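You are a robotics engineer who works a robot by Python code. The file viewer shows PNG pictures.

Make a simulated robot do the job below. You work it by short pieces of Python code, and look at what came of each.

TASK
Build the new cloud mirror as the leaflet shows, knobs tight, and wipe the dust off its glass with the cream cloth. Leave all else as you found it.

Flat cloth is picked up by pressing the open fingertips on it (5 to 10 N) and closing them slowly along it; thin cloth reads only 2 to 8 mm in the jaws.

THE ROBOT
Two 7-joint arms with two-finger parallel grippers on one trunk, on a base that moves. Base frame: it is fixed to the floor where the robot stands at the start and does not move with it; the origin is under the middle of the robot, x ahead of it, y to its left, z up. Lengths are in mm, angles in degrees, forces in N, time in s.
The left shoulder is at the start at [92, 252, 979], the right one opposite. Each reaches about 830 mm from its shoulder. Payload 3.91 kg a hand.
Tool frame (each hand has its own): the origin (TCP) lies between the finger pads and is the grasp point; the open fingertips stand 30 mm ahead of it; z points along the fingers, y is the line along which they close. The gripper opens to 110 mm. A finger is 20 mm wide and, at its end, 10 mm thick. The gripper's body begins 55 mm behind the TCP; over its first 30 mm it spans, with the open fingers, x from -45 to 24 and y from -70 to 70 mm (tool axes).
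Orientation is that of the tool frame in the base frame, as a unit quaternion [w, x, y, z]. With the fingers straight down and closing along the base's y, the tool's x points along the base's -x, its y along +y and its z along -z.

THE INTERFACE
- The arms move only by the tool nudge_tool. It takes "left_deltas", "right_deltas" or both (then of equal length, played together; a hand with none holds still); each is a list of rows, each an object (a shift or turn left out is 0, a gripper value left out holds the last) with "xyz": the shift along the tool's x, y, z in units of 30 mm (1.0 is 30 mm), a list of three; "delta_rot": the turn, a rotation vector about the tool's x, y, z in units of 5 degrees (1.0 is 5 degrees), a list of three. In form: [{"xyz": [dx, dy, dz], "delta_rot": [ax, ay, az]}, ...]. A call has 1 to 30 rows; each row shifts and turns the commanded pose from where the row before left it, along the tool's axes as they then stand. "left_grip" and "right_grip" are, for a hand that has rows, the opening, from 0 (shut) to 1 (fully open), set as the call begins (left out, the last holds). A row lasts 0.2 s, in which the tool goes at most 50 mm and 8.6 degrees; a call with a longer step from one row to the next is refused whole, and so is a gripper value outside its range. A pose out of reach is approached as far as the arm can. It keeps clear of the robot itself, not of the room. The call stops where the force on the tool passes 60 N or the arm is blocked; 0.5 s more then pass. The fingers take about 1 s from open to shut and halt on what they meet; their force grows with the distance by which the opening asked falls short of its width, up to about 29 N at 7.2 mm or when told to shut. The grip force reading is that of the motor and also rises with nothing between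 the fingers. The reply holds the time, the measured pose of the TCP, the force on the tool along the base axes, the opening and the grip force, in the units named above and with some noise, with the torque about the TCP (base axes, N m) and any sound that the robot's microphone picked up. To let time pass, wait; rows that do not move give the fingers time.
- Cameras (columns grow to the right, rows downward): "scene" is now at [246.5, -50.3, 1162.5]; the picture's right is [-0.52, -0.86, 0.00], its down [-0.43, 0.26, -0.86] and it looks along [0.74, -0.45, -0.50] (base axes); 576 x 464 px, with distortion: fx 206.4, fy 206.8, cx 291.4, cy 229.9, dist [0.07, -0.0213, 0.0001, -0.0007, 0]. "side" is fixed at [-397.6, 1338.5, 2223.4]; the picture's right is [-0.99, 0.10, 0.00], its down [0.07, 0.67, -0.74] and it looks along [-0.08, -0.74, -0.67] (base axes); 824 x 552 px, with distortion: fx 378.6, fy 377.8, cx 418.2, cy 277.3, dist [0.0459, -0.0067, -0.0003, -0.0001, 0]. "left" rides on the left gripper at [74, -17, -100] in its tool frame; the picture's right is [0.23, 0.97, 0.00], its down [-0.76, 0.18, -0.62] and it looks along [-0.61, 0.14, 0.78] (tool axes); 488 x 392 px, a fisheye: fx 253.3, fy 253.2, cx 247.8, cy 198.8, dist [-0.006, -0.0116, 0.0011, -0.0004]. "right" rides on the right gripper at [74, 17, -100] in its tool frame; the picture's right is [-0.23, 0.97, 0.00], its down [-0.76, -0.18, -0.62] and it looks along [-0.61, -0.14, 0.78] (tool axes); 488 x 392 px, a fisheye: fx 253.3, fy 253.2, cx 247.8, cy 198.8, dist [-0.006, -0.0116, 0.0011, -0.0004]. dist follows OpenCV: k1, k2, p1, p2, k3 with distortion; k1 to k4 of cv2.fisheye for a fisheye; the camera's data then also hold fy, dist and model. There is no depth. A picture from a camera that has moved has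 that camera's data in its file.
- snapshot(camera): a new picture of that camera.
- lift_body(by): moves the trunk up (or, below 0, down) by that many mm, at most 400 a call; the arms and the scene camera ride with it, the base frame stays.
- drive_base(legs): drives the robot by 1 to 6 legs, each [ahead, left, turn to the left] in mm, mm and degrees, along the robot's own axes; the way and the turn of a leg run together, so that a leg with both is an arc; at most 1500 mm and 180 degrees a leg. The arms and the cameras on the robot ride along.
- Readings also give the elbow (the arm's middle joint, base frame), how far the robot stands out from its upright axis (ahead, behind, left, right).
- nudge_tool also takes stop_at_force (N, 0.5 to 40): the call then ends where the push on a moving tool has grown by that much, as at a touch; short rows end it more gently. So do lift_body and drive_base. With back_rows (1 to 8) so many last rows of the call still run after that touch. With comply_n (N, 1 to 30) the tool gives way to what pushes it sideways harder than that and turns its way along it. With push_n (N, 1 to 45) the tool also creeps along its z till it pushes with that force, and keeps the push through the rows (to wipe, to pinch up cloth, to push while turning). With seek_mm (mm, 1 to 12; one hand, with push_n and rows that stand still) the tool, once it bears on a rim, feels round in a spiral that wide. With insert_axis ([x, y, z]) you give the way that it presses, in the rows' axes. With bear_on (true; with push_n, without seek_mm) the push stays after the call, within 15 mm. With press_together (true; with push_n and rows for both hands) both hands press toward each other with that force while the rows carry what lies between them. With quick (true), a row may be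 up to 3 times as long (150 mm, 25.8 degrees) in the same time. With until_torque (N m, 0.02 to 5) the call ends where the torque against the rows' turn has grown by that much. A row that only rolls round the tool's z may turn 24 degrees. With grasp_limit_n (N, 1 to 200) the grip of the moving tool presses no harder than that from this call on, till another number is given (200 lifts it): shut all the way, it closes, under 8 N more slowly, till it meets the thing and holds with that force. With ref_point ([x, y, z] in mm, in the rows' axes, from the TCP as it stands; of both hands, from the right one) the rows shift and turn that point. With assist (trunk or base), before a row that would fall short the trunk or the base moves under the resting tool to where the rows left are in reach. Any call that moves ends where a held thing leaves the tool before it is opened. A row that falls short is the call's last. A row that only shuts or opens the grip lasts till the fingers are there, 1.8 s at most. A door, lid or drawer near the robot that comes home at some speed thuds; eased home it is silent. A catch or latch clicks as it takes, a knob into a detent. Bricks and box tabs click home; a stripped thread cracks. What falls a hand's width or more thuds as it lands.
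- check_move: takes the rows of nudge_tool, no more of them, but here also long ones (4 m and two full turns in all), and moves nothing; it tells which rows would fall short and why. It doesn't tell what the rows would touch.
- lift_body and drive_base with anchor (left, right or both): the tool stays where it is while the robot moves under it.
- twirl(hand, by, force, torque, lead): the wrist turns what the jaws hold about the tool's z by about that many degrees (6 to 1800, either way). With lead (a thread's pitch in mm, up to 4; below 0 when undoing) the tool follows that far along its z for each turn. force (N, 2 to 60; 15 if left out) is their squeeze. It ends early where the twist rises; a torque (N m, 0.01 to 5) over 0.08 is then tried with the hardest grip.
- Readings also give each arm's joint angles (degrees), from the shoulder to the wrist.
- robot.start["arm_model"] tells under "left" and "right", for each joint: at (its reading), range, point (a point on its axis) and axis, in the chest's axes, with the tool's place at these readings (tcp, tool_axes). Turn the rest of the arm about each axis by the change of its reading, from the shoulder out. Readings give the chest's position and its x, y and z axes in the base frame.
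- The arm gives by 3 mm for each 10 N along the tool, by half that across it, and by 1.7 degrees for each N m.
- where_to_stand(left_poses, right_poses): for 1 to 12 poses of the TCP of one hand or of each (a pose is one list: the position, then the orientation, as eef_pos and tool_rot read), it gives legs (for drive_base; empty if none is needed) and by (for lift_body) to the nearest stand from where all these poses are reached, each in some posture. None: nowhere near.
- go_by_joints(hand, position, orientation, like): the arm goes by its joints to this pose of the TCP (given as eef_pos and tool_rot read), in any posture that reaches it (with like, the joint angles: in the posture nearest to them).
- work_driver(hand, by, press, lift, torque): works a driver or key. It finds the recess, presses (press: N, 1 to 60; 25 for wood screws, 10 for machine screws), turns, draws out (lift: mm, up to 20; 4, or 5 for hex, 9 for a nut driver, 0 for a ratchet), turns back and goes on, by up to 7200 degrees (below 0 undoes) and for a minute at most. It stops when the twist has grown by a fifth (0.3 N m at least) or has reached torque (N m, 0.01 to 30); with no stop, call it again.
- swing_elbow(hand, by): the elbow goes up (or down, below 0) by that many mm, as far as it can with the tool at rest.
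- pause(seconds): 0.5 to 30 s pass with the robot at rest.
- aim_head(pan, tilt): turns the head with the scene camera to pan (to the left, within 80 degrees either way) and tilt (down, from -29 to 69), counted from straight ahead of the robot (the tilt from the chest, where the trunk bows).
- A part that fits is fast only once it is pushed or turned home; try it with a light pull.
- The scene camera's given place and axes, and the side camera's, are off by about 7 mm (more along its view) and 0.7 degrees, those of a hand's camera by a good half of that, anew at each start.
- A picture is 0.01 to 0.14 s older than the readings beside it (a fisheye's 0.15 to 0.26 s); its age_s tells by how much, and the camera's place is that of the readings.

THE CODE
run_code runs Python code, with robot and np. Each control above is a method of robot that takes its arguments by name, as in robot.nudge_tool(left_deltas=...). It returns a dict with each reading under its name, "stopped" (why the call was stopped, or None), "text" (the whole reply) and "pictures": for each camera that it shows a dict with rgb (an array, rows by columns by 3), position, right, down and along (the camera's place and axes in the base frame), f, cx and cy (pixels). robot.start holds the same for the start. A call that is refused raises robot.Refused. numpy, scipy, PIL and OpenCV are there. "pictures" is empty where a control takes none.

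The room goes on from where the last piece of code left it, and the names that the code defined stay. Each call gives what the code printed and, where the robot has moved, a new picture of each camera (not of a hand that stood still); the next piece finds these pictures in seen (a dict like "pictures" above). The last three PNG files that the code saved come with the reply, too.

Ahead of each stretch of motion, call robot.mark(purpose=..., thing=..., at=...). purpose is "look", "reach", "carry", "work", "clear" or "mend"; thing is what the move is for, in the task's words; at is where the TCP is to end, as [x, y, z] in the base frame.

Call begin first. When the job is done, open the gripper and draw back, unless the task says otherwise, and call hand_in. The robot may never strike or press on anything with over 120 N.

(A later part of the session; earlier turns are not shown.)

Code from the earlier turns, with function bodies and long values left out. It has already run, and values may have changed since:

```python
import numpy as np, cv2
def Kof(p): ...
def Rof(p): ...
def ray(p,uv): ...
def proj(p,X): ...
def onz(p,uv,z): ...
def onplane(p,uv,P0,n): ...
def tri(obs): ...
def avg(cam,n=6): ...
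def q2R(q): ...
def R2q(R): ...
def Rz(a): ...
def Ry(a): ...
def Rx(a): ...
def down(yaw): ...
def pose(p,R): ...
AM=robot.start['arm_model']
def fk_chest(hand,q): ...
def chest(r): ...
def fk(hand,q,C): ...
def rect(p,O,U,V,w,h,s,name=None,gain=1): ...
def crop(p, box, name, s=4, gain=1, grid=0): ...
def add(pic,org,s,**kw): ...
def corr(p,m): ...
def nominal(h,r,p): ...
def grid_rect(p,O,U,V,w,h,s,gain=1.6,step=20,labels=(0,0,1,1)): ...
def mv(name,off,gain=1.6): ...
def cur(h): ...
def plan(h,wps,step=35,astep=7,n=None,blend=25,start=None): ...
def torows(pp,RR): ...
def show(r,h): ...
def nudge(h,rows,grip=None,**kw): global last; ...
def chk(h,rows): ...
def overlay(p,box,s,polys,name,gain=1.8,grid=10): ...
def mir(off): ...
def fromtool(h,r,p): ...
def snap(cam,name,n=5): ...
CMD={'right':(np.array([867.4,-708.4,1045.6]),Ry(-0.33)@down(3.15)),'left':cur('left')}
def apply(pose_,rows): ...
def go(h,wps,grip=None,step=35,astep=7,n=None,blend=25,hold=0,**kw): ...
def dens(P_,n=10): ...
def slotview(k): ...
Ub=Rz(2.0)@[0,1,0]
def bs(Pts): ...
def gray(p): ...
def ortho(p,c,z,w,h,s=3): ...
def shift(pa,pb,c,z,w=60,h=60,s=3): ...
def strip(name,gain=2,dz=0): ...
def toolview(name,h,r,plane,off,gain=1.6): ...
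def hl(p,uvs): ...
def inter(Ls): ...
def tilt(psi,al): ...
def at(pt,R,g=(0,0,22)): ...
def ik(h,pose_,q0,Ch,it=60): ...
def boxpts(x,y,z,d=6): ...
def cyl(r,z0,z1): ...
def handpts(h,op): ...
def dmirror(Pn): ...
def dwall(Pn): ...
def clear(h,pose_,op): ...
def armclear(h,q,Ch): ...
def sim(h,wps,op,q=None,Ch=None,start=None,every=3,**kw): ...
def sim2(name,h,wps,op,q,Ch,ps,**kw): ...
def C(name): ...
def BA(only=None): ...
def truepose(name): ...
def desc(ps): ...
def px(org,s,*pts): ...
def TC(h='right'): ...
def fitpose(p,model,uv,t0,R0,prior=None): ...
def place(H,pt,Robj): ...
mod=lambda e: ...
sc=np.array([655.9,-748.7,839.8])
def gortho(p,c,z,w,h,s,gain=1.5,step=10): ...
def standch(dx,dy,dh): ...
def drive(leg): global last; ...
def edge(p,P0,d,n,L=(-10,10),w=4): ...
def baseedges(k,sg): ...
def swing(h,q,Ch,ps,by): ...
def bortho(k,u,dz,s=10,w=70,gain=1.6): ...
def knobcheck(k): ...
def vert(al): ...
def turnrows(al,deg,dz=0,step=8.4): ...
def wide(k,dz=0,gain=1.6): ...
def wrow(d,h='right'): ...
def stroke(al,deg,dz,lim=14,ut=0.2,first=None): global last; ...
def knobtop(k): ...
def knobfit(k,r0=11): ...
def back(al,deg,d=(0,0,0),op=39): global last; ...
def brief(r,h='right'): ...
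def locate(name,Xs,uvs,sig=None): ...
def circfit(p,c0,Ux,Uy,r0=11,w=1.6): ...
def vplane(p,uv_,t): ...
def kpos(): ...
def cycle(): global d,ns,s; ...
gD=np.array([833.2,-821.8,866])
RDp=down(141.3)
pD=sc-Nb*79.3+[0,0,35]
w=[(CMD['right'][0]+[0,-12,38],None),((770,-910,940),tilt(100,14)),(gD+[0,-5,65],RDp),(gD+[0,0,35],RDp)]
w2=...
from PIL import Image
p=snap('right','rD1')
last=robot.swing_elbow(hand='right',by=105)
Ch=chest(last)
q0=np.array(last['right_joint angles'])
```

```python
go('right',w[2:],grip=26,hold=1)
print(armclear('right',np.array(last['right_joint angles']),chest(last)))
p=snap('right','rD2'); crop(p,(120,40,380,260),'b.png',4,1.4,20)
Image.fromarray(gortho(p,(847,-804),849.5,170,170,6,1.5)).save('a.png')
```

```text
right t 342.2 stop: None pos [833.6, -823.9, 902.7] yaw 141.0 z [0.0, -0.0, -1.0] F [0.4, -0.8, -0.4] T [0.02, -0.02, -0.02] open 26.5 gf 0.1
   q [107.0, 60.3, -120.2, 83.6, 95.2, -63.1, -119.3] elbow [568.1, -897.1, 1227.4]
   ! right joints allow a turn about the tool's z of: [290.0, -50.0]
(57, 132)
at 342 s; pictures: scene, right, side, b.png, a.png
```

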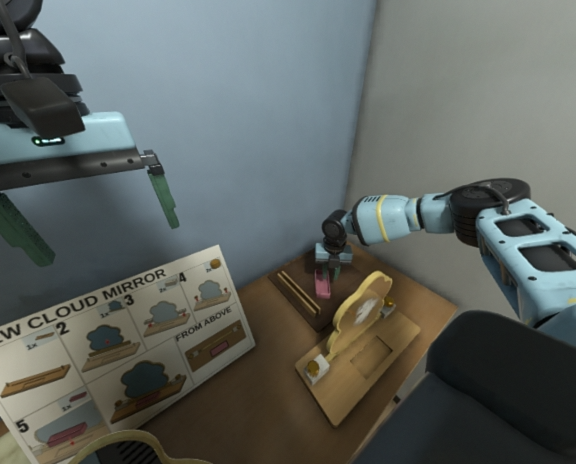

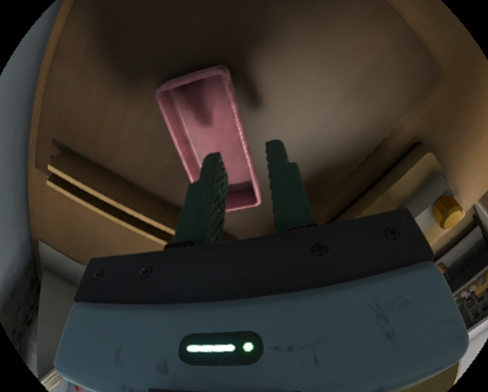

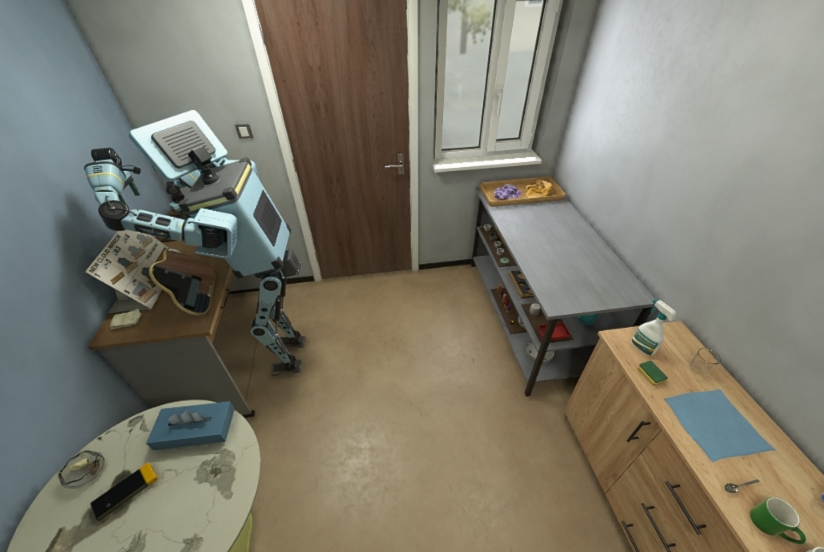

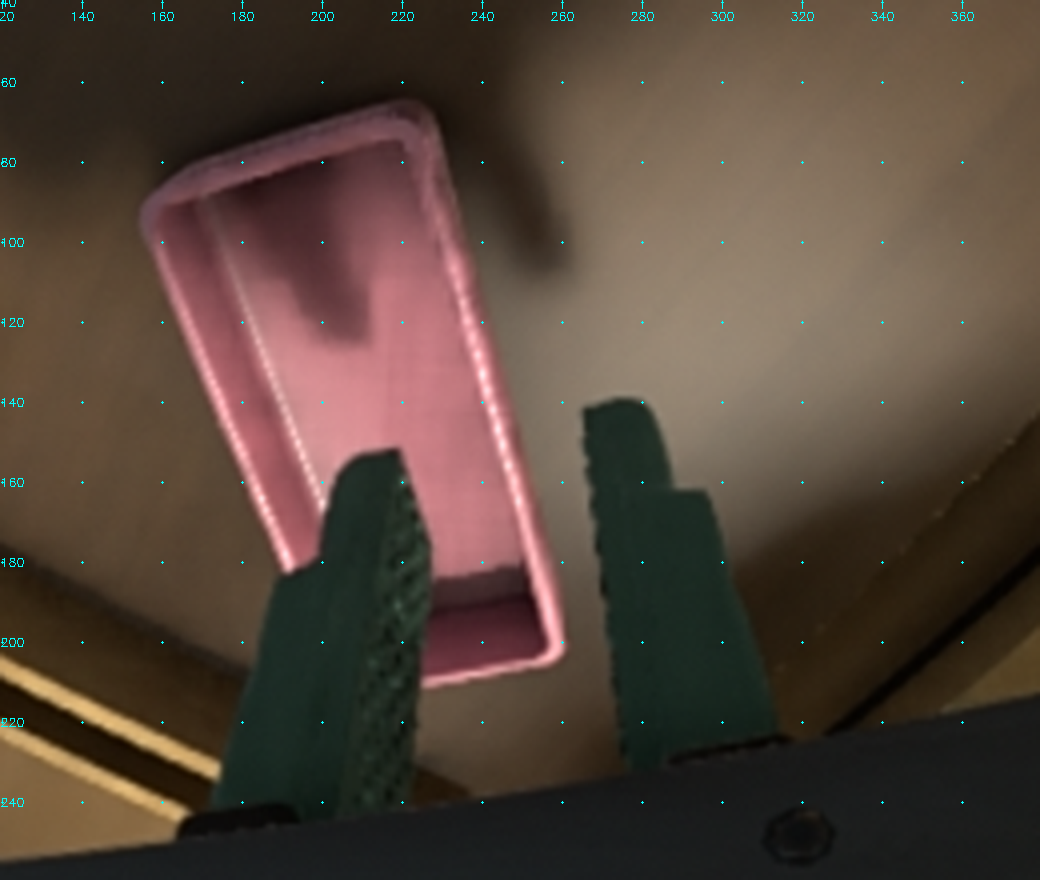

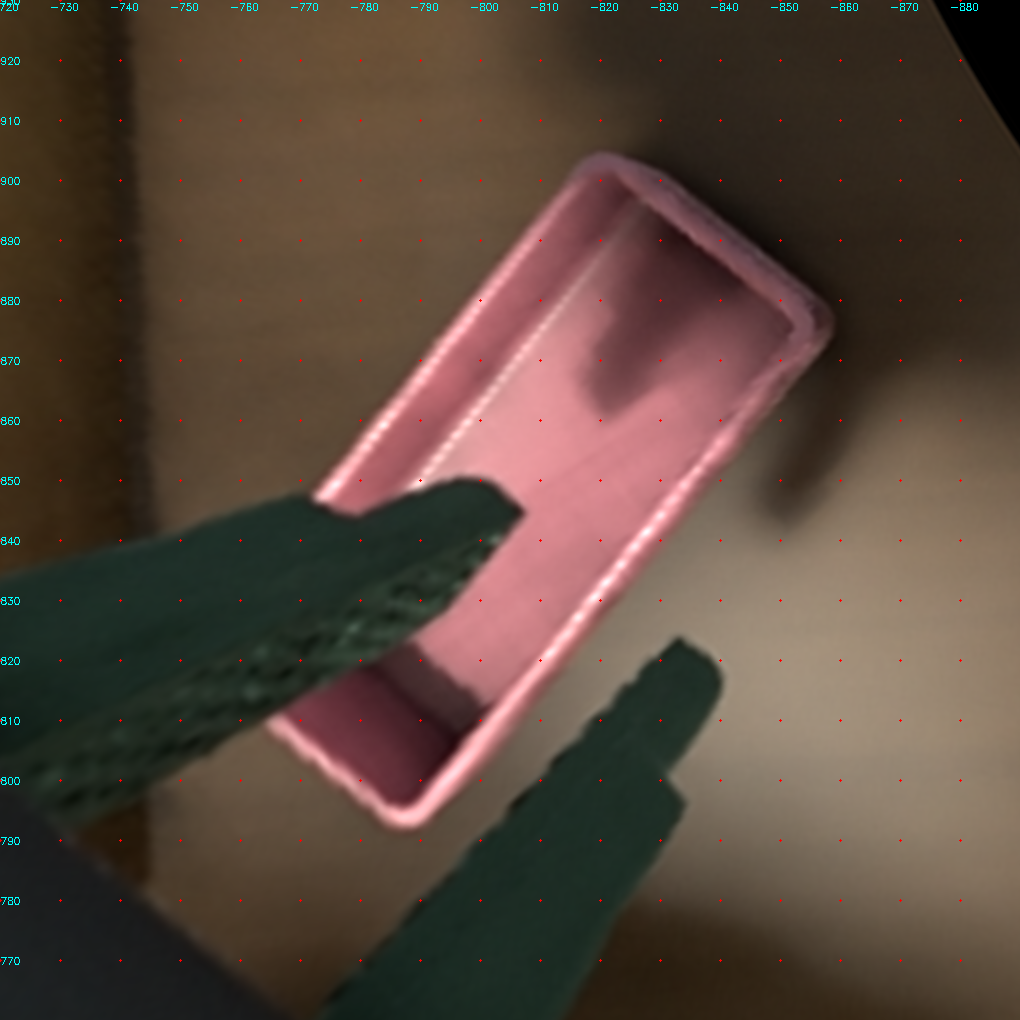

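```python
ex,ey=RDp[:,0],RDp[:,1]
def dortho(k,z,O=gD,ex=ex,ey=ey,s=8,gain=1.6):
    O=np.array([O[0],O[1],z]); return grid_rect(C(k),O+ex*65-ey*60,ey,-ex,80,130,s,gain,5,(-60,65,1,-1))
Image.fromarray(np.hstack([dortho('rD2',849.5),dortho('rD1',849.5)])).save('a.png')
print(RDp.T@(cur('right')[0]-gD), RDp.T@(C('rD2')['position']-gD))
```

```text
[  1.6   1.4 -36.7] [  76.    19.7 -140.6]
at 342 s; pictures: a.png
```

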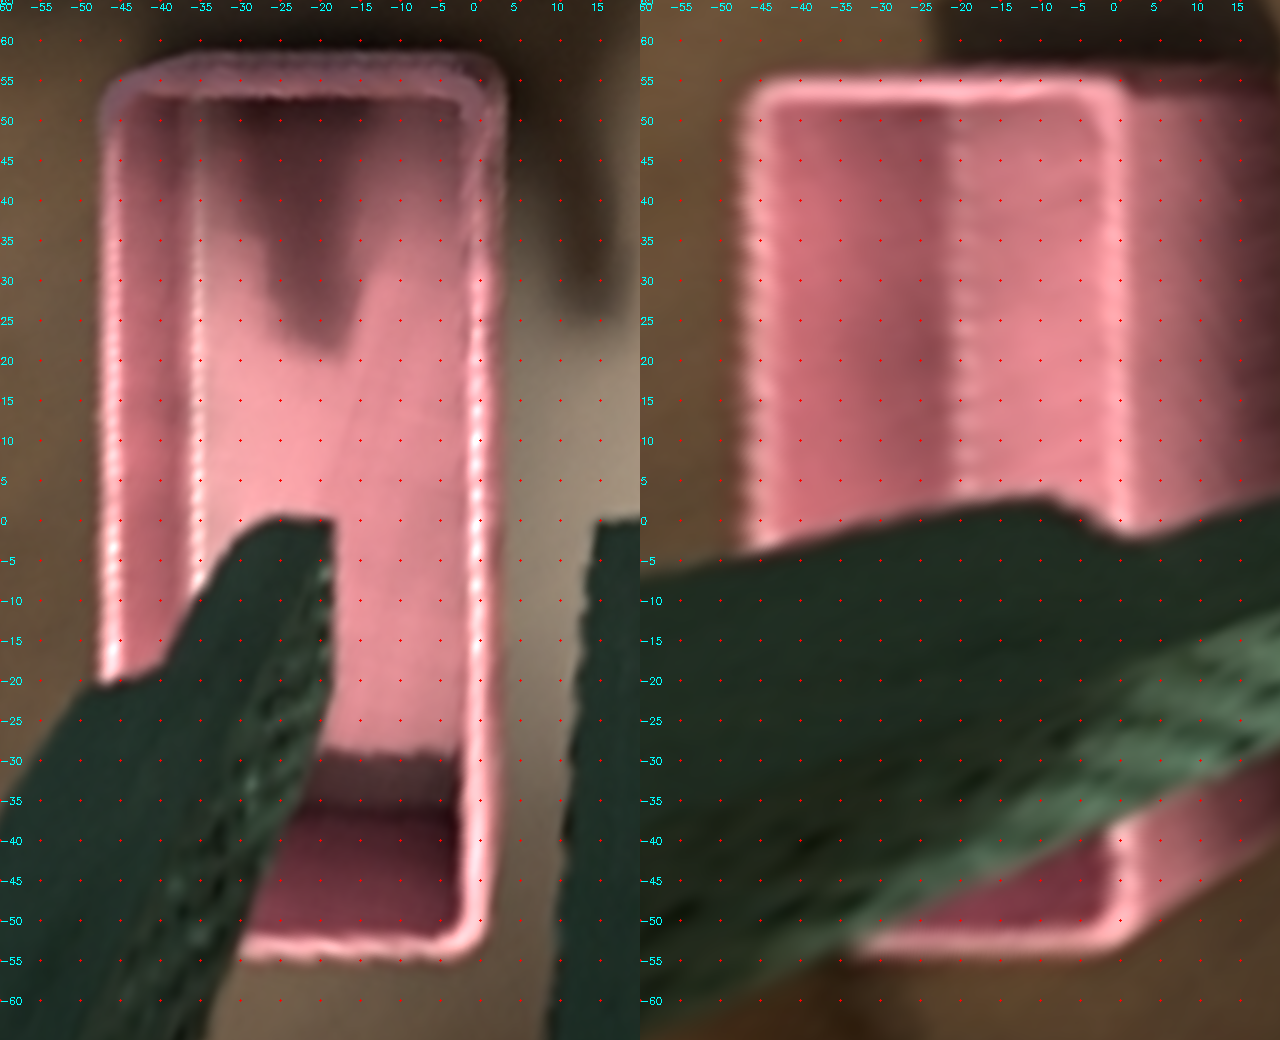

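```python
gD2=gD+ex*0.5-ey*0.4+[0,0,-1]
go('right',[(gD2,RDp)],step=15)
print(armclear('right',np.array(last['right_joint angles']),chest(last)))
nudge('right',[{}],grip=0,grasp_limit_n=22)
p=snap('right','rD3'); crop(p,(120,40,380,260),'b.png',4,1.4,20)
Image.fromarray(np.hstack([dortho('rD3',849.5),dortho('rD3',825.5)])).save('a.png')
print(RDp.T@(cur('right')[0]-gD))
```

```text
right t 343.2 stop: None pos [833.9, -823.8, 865.6] yaw 140.8 z [-0.001, 0.003, -1.0] F [0.8, -0.6, 0.0] T [0.01, 0.0, -0.03] open 26.5 gf 0.0
   q [102.9, 57.7, -121.9, 79.7, 96.2, -58.1, -120.4] elbow [578.0, -885.7, 1215.3]
   ! right joints allow a turn about the tool's z of: [290.0, -50.0]
(40, 140)
right t 344.1 stop: None pos [833.9, -823.1, 866.2] yaw 141.2 z [-0.001, 0.003, -1.0] F [1.0, -0.1, -0.3] T [0.02, 0.01, -0.02] open 1.8 gf 20.9
   q [102.8, 57.6, -121.8, 79.7, 96.1, -58.1, -120.7] elbow [578.0, -885.7, 1215.3]
   ! right joints allow a turn about the tool's z of: [290.0, -50.0]
[ 1.4  0.6 -0.2]
at 344 s; pictures: scene, right, side, b.png, a.png
```

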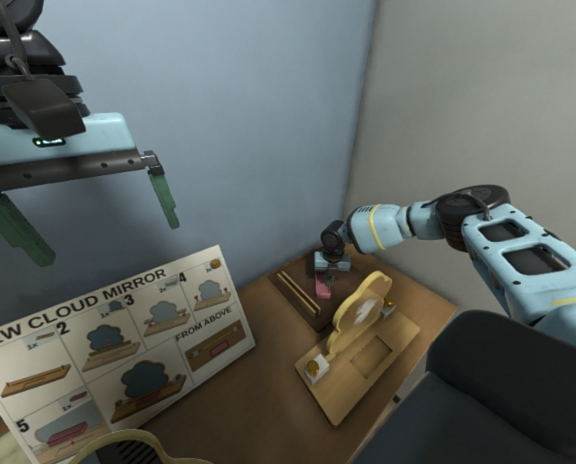

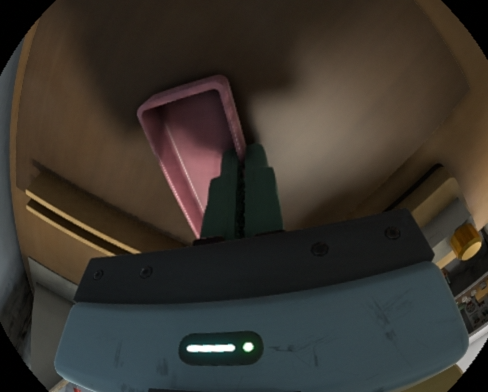

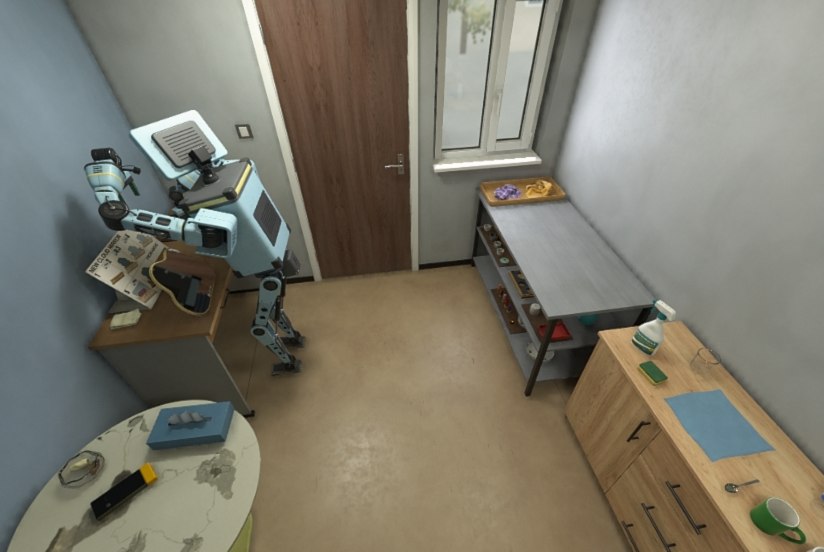

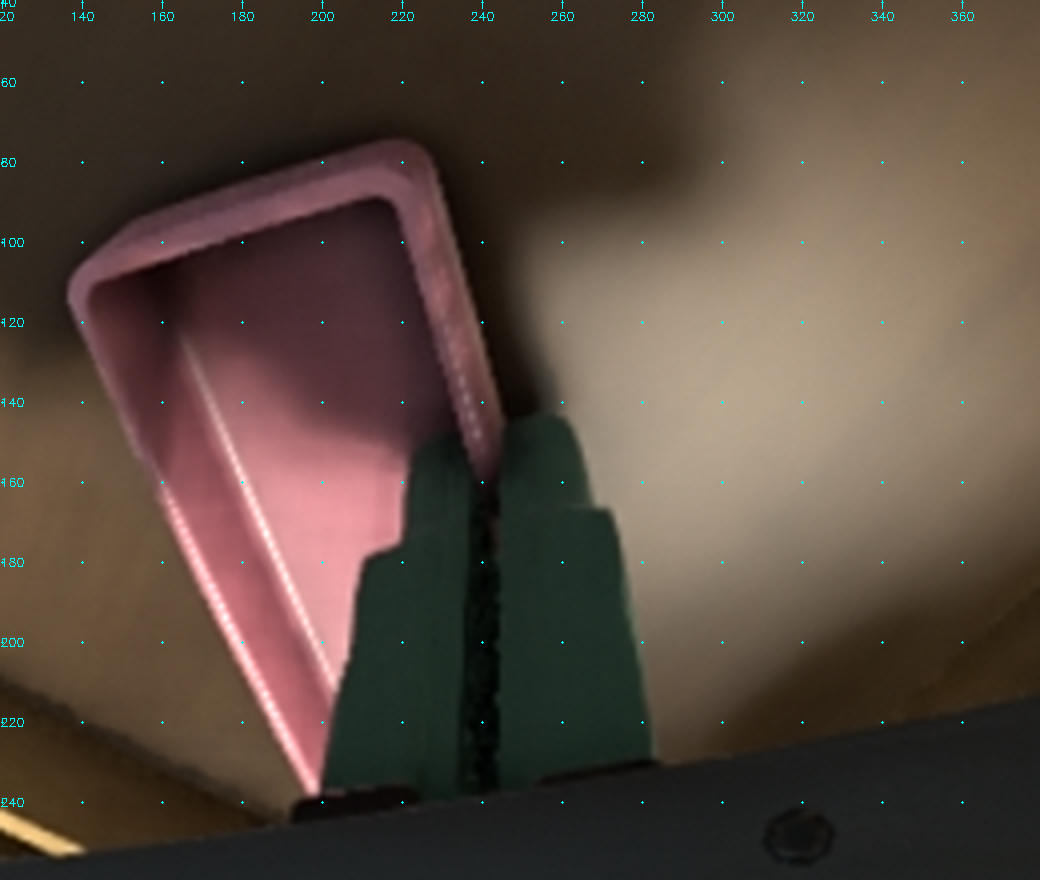

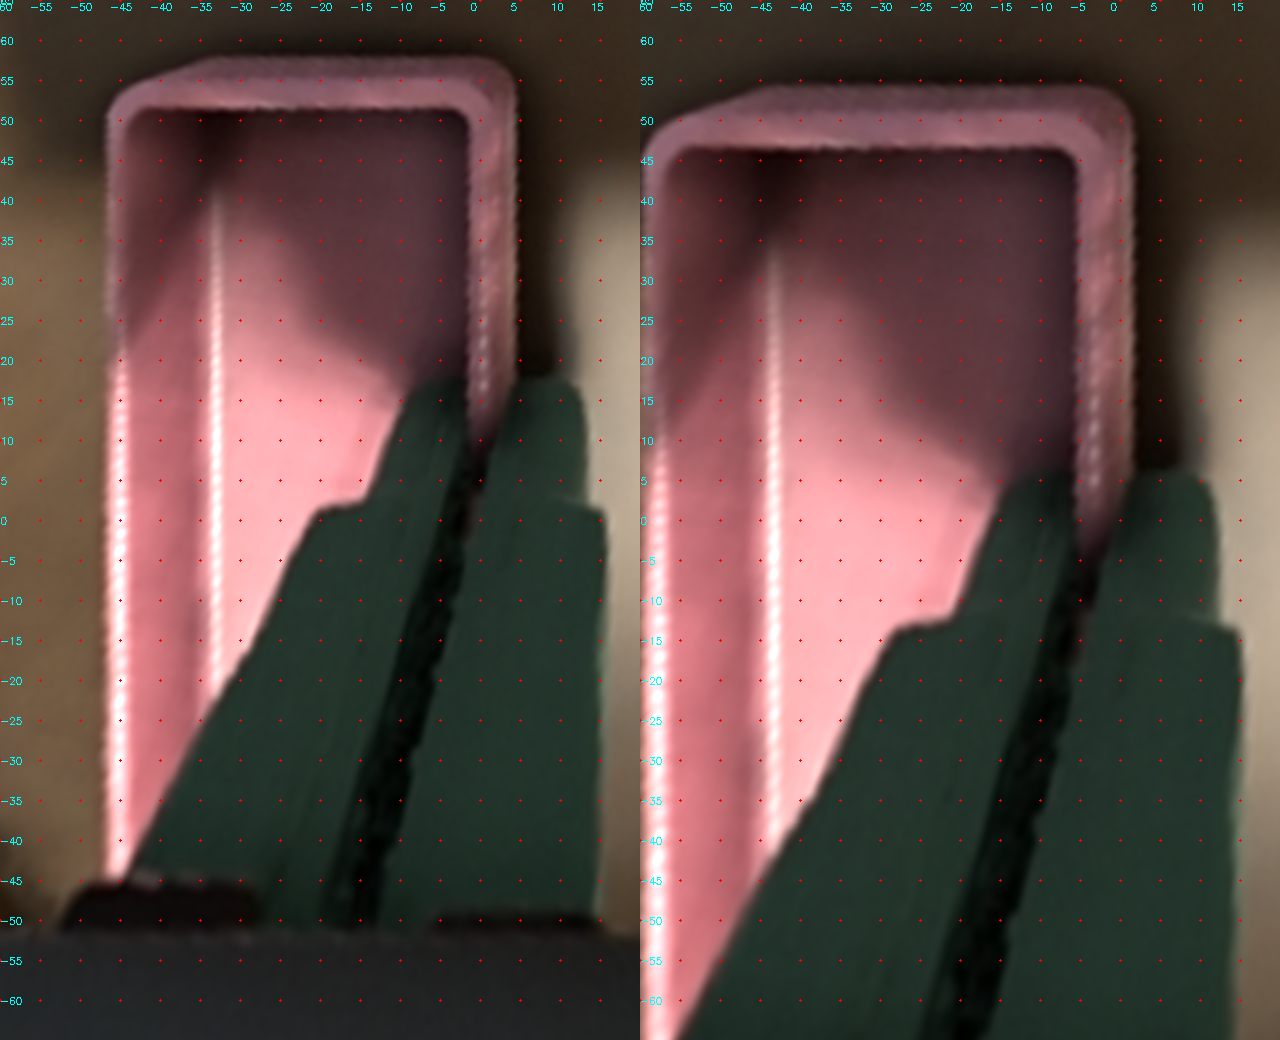

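```python
POSE_D=cur('right')
w3=w2[:4]+[(pD+[-12,0,38],down(92))]
q,ps=sim('right',w3,4,every=2)
dishpts=boxpts((-57,53),(-47.3,1),(16.5,40.7))
ps=CMD['right']; rows=plan('right',w3,start=ps); print(len(rows))
kn=sc-Ub*152
for r in rows:
    ps=apply(ps,[r]); W=ps[0]+dishpts@ps[1].T; print(ps[0].round(),int(dmirror(W).min()),int(dwall(W).min()),int(W[:,2].min()),int(np.linalg.norm((W-kn)[:,:2],axis=1).min()))
```

```text
1 [ 834. -825.  896.]  [107, 60, -122, 83, 96, -62, -120] elb [ 569. -896. 1229.] {'body': (88, 127, 949), 'cam': (192, 117, 984), 'fing': (149, 173, 866)} arm (55, 133)
3 [ 829. -838.  948.]  [113, 64, -121, 86, 96, -68, -120] elb [ 550. -908. 1248.] {'body': (84, 131, 1000), 'cam': (193, 124, 1035), 'fing': (144, 178, 917)} arm (85, 122)
5 [ 808. -873.  952.]  [115, 69, -121, 87, 95, -70, -111] elb [ 522. -923. 1247.] {'body': (64, 148, 1005), 'cam': (176, 118, 1040), 'fing': (123, 200, 922)} arm (93, 109)
7 [ 785. -910.  954.]  [116, 74, -122, 87, 95, -70, -103] elb [ 494. -935. 1244.] {'body': (57, 138, 1006), 'cam': (170, 79, 1041), 'fing': (111, 170, 923)} arm (104, 99)
9 [ 759. -944.  955.]  [118, 80, -122, 87, 94, -72, -95] elb [ 466. -944. 1239.] {'body': (62, 105, 1007), 'cam': (175, 49, 1042), 'fing': (109, 141, 924)} arm (115, 90)
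11 [ 702. -950.  955.]  [120, 91, -122, 97, 88, -75, -90] elb [ 404. -955. 1225.] {'body': (56, 102, 1008), 'cam': (164, 48, 1043), 'fing': (86, 139, 925)} arm (114, 85)
13 [ 638. -950.  955.]  [121, 103, -120, 107, 82, -80, -88] elb [ 335. -951. 1205.] {'body': (50, 106, 1008), 'cam': (160, 54, 1043), 'fing': (81, 144, 925)} arm (125, 91)
15 [ 586. -928.  952.]  [120, 113, -118, 118, 78, -82, -85] elb [ 281. -938. 1191.] {'body': (27, 132, 1004), 'cam': (152, 80, 1039), 'fing': (78, 169, 921)} arm (138, 108)
17 [ 558. -873.  943.]  [118, 117, -120, 130, 74, -81, -76] elb [ 260. -930. 1188.] {'body': (25, 188, 995), 'cam': (124, 136, 1030), 'fing': (78, 226, 912)} arm (130, 117)
19 [ 560. -811.  928.]  [118, 111, -128, 138, 68, -78, -61] elb [ 291. -941. 1193.] {'body': (21, 250, 980), 'cam': (93, 198, 1015), 'fing': (74, 287, 897)} arm (101, 105)
21 [ 564. -761.  915.]  [119, 101, -135, 142, 63, -74, -46] elb [ 342. -952. 1202.] {'body': (15, 299, 968), 'cam': (85, 247, 1003), 'fing': (68, 337, 885)} arm (77, 91)
22 [ 565. -751.  913.]  [118, 99, -137, 143, 62, -73, -43] elb [ 355. -953. 1206.] {'body': (14, 309, 965), 'cam': (84, 257, 1000), 'fing': (67, 346, 882)} arm (72, 88)
23
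[ 834. -823.  875.] 124 120 834 169
[ 834. -825.  896.] 124 120 855 168
[ 833. -829.  927.] 124 121 885 165
[ 829. -838.  948.] 120 125 906 158
[ 819. -855.  952.] 114 137 911 146
[ 808. -873.  952.] 107 151 911 133
[ 796. -891.  953.] 100 156 912 120
[ 785. -910.  954.] 94 136 912 108
[ 774. -928.  954.] 91 116 913 97
[ 759. -944.  955.] 88 100 914 87
[ 734. -950.  955.] 70 96 914 63
[ 702. -950.  955.] 48 97 914 33
[ 670. -950.  955.] 39 99 914 2
[ 638. -950.  955.] 37 101 914 3
[ 608. -946.  954.] 33 106 913 8
[ 586. -928.  952.] 26 125 911 29
[ 568. -901.  948.] 38 153 907 45
[ 558. -873.  943.] 48 182 902 55
[ 558. -842.  935.] 47 213 894 54
[ 560. -811.  928.] 44 244 886 64
[ 562. -781.  920.] 40 273 879 84
[ 564. -761.  915.] 38 293 874 100
[ 565. -751.  913.] 37 303 872 108
at 344 s; pictures: none, as the robot has not moved
```

```python
w3=w2[:2]+[((595,-955,955),w2[2][1]),((560,-885,940),down(92)),(pD+[-5,0,22],down(92))]
robot.mark(purpose='carry',thing='pink dish',at=[float(v) for v in pD])
go('right',w3,hold=1)
print(armclear('right',np.array(last['right_joint angles']),chest(last)))
p=snap('right','rD4'); crop(p,(100,20,380,260),'b.png',4,1.4,20)
RP=down(92); ex2,ey2=RP[:,0],RP[:,1]
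zb=cur('right')[0][2]-40.7
Image.fromarray(np.hstack([dortho('rD4',839.8,pD,ex2,ey2),dortho('rD4',zb,pD,ex2,ey2)])).save('a.png')
print(RP.T@(cur('right')[0]-pD),RP.T@(CMD['right'][0]-pD))
```

```text
right t 349.2 stop: None pos [570.9, -750.9, 896.7] yaw 91.9 z [-0.001, 0.004, -1.0] F [0.1, 0.2, -0.3] T [0.02, 0.0, 0.03] open 2.1 gf 21.0
   q [102.4, 94.0, -124.9, 139.9, 61.0, -67.5, -40.2] elbow [378.8, -955.4, 1217.0]
   ! right joints allow a turn about the tool's z of: [210.0, -130.0]
(57, 86)
[ -0.8   5.7 -21.9] [ -0.2   5.  -22. ]
at 349 s; pictures: scene, right, side, b.png, a.png
```

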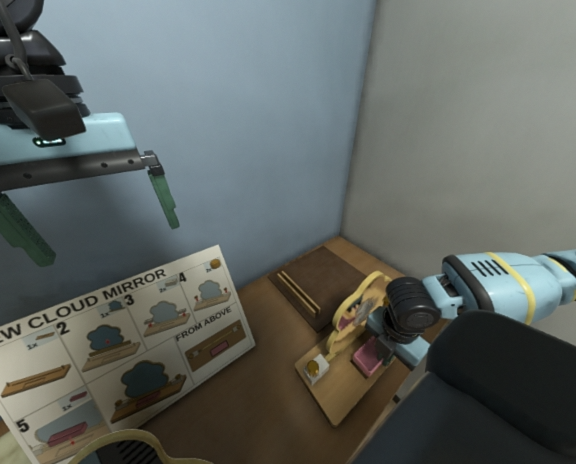

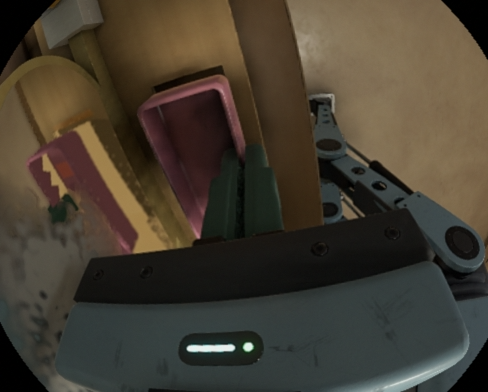

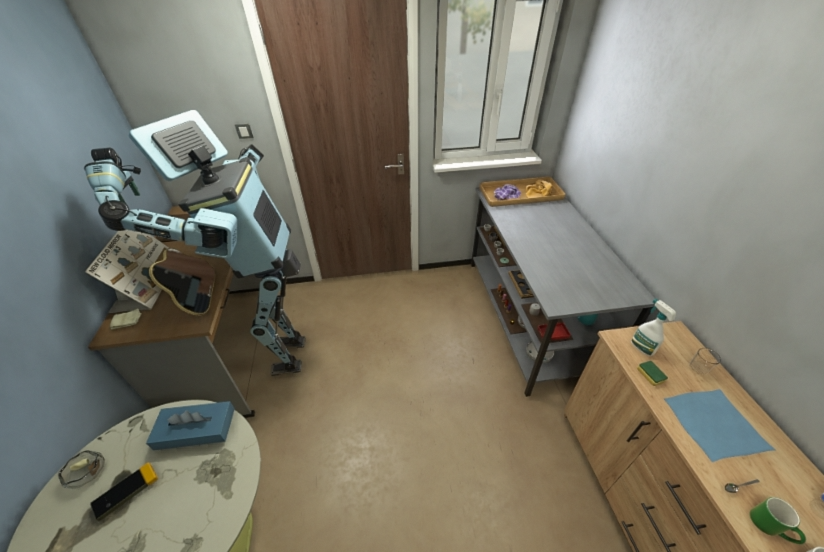

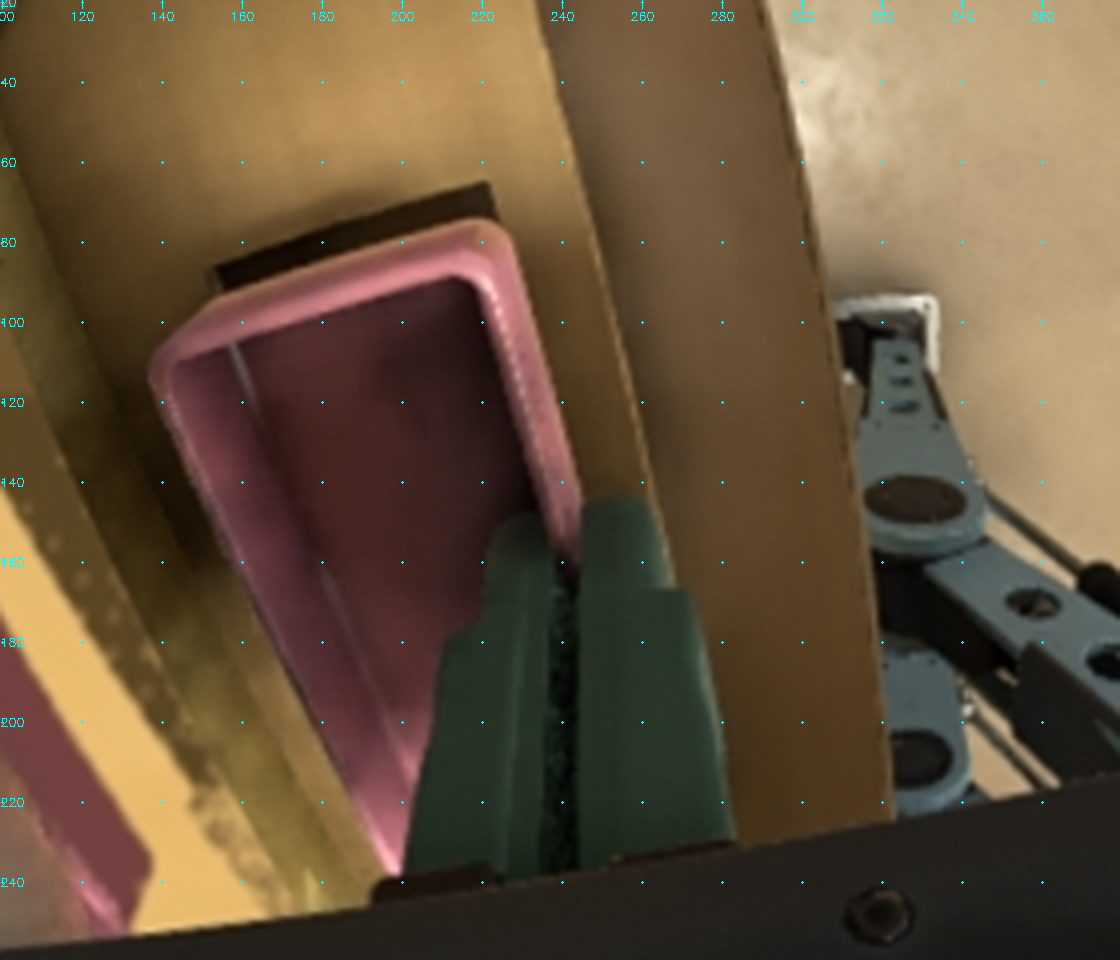

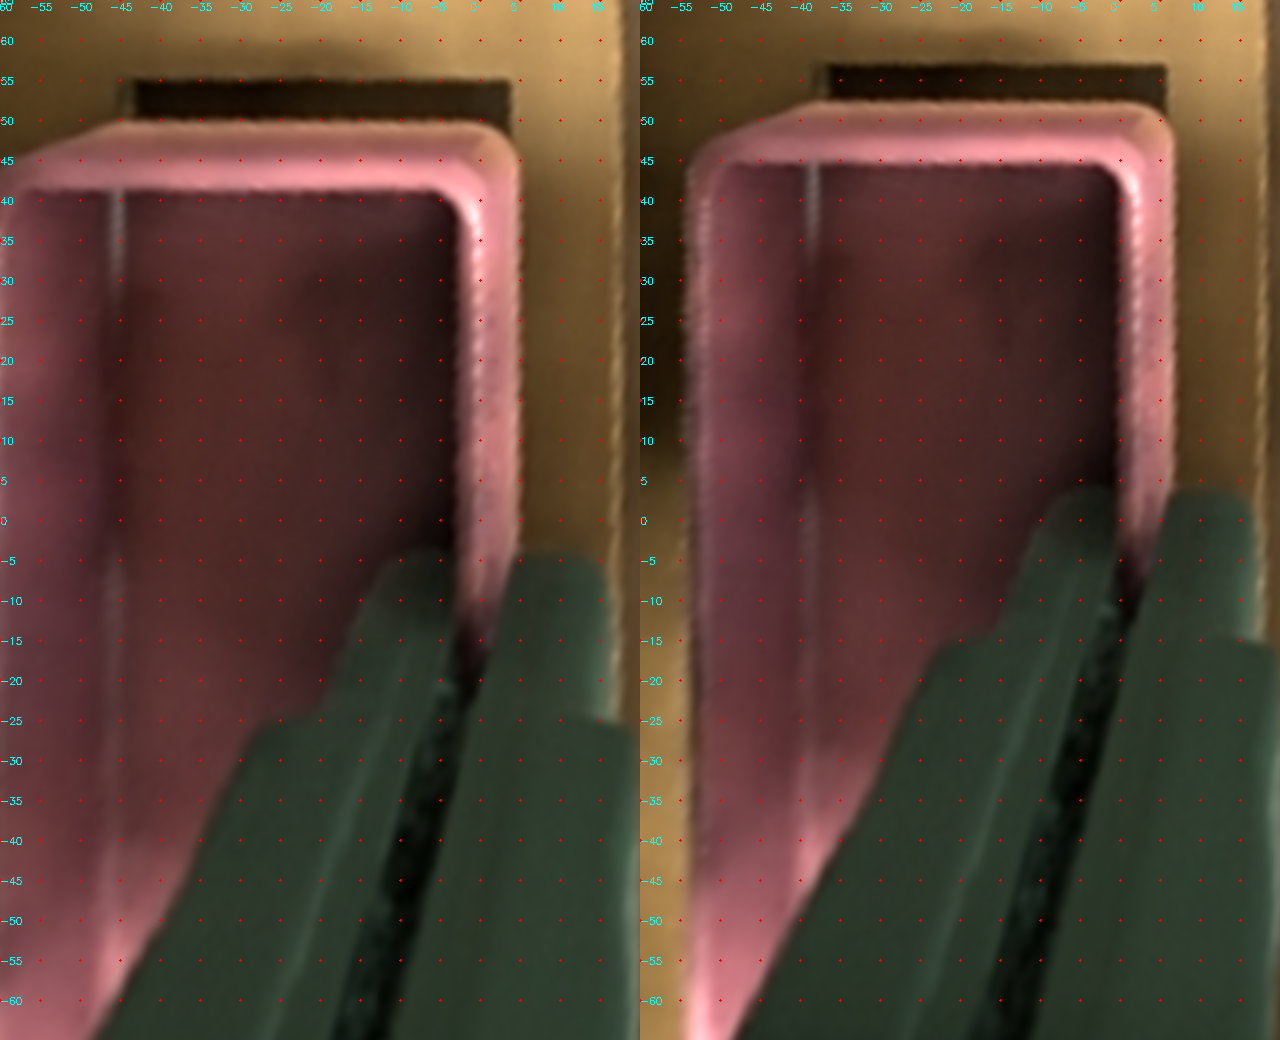

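```python
P0=CMD['right'][0]+ex2*2.0-ey2*3.5
go('right',[(P0+[0,0,-9],RP),(np.r_[P0[:2],871.5],RP)],step=3.5,blend=2,stop_at_force=4)
p=snap('right','rD5'); crop(p,(100,20,380,260),'b.png',4,1.4,20)
zb=cur('right')[0][2]-40.7
Image.fromarray(np.hstack([dortho('rD5',839.8,pD,ex2,ey2),dortho('rD5',zb,pD,ex2,ey2)])).save('a.png')
print(RP.T@(cur('right')[0]-pD),zb)
```

```text
right t 351.3 stop: stopped in row 8 (right hand): the force on the tool changed by as much as was asked; the commanded pose now lies on the row's line, as far along as the tool got pos [575.8, -755.0, 879.1] yaw 91.9 z [-0.001, 0.004, -1.0] F [0.0, -0.5, 0.5] T [-0.02, 0.01, -0.01] open 2.1 gf 21.1
   q [100.3, 91.9, -126.0, 137.2, 59.2, -64.3, -39.5] elbow [392.7, -954.1, 1213.4]
   ! right joints allow a turn about the tool's z of: [210.0, -130.0]
   ! stopped in row 8 (right hand): the force on the tool changed by as much as was asked; the commanded pose now lies on the row's line, as far along as the tool got
[ 3.5  1.  -4.3] 838.4
at 351 s; pictures: scene, right, side, b.png, a.png
```

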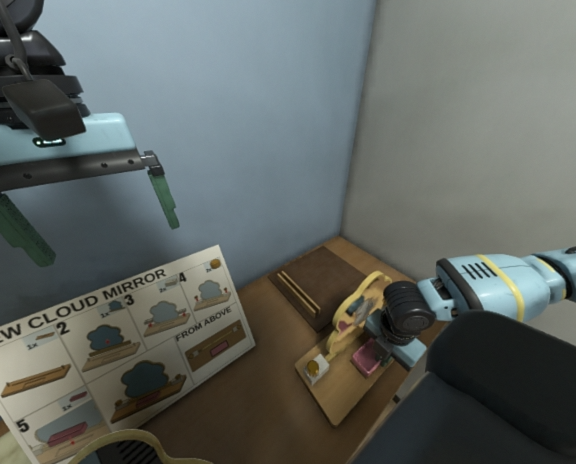

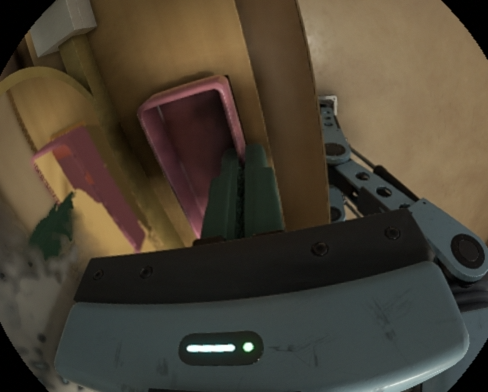

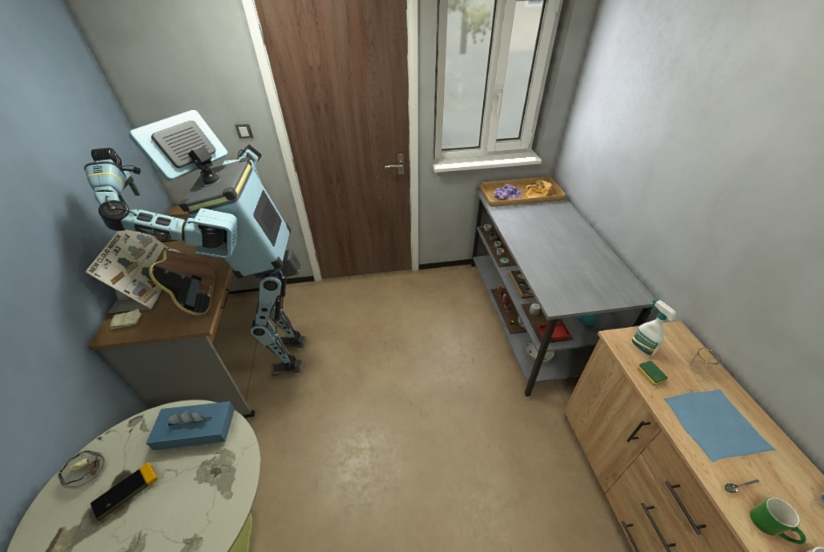

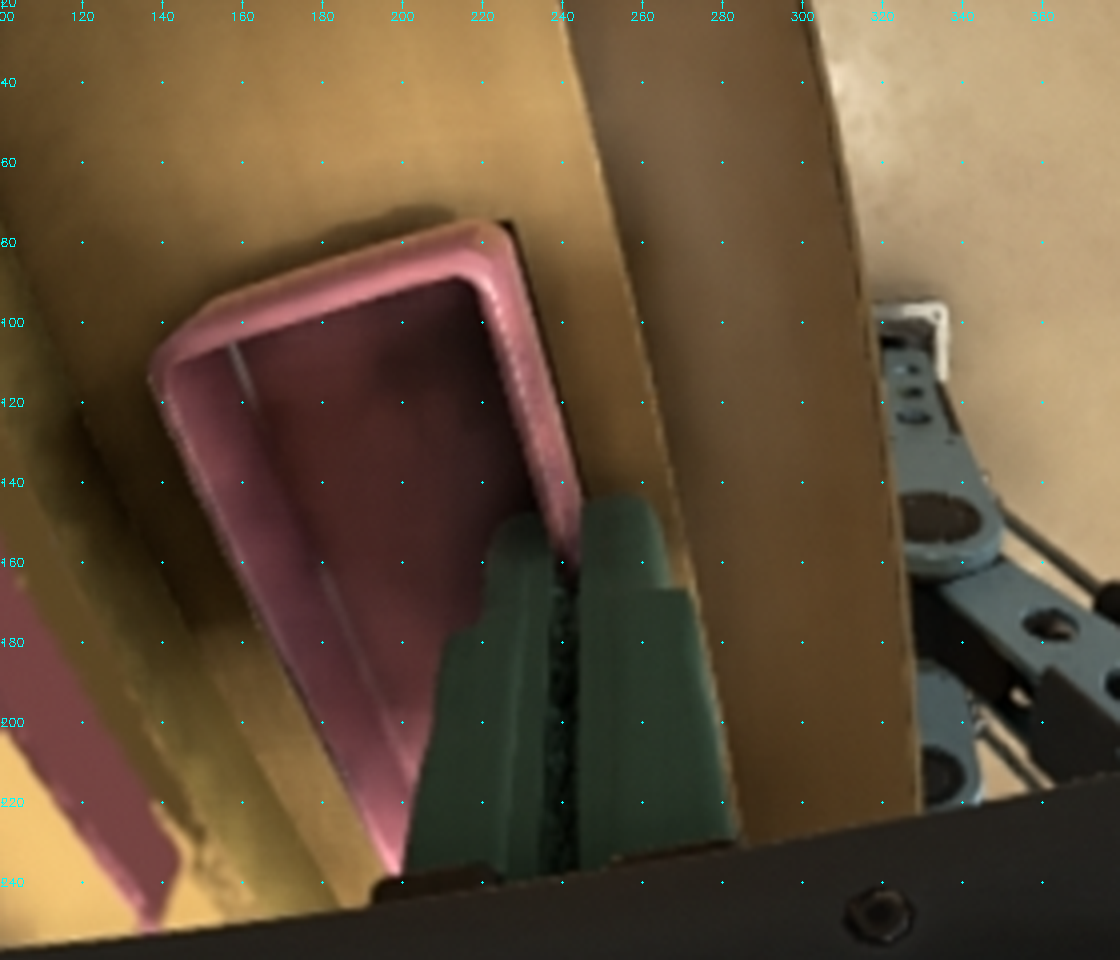

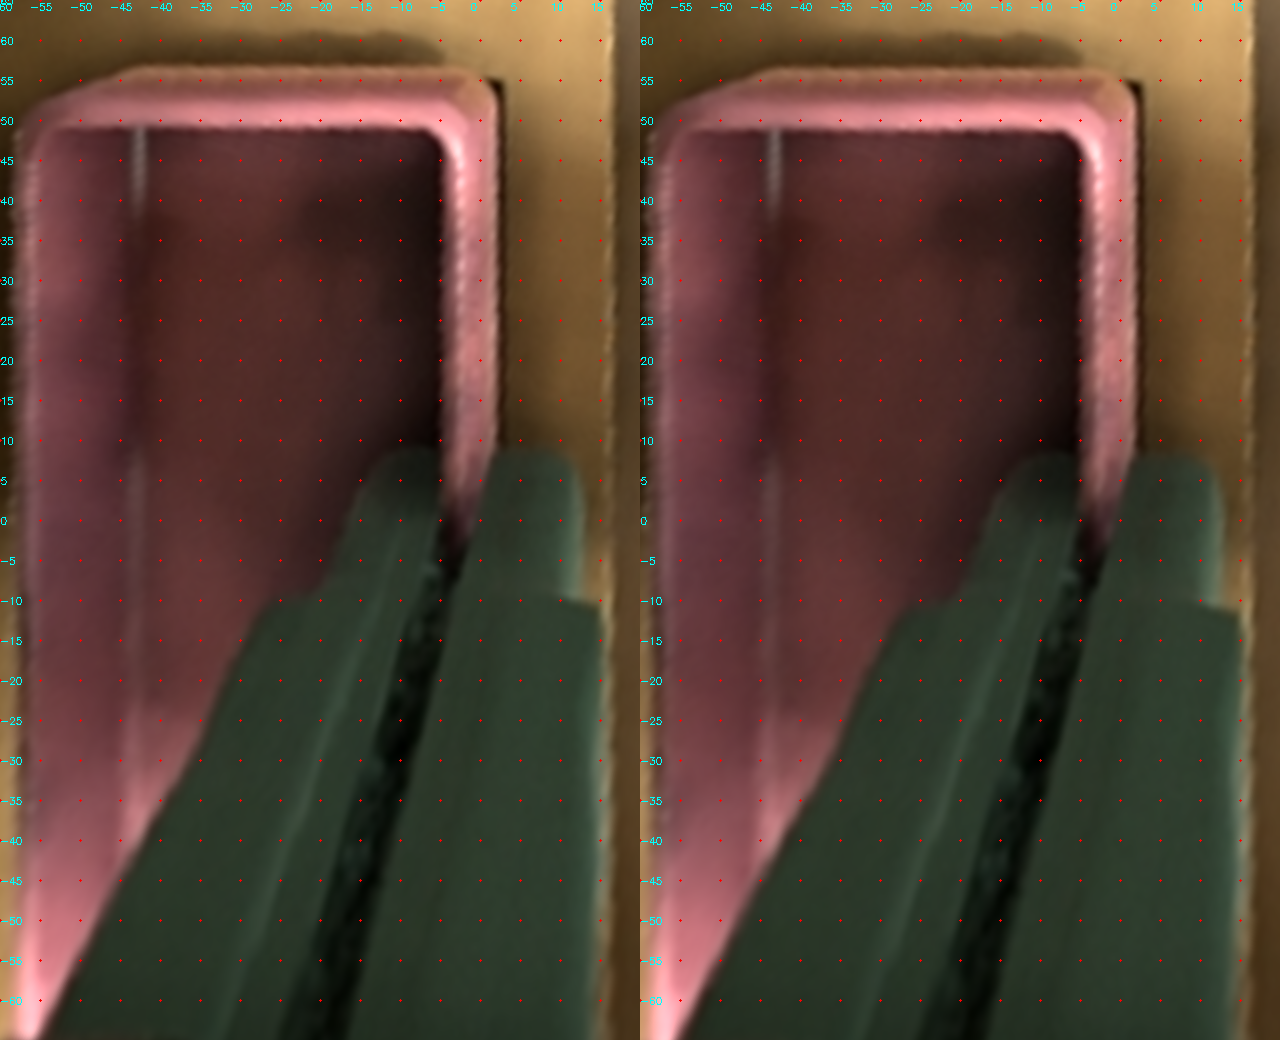

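```python
def tr(x=0,y=0,z=0): return {'xyz':[x/30,y/30,z/30]}
nudge('right',[tr(-1.5,0,-0.8),tr(-1.0,0,0),tr(0,0,1),tr(0,0,2),tr(0,0,2),tr(0,0,2),tr(0,0,2),tr(0,0,1.5)],stop_at_force=4)
CMD['right']=cur('right')
p=snap('right','rD6'); crop(p,(100,20,380,260),'b.png',4,1.4,20)
zb=cur('right')[0][2]-40.7
Image.fromarray(np.hstack([dortho('rD6',839.8,pD,ex2,ey2),dortho('rD6',zb,pD,ex2,ey2)])).save('a.png')
print(RP.T@(cur('right')[0]-pD),zb)
```

```text
right t 353.5 stop: stopped in row 8 (right hand): the force on the tool changed by as much as was asked; the commanded pose now lies on the row's line, as far along as the tool got pos [576.5, -751.5, 873.1] yaw 91.9 z [-0.001, 0.004, -1.0] F [1.0, -0.6, 0.0] T [0.04, 0.02, -0.03] open 2.1 gf 21.5
   q [99.3, 90.6, -126.4, 136.8, 58.1, -63.3, -37.9] elbow [398.3, -951.5, 1214.4]
   ! right joints allow a turn about the tool's z of: [210.0, -130.0]
   ! stopped in row 8 (right hand): the force on the tool changed by as much as was asked; the commanded pose now lies on the row's line, as far along as the tool got
[0.  0.1 1.7] 832.4
at 353 s; pictures: scene, right, side, b.png, a.png
```

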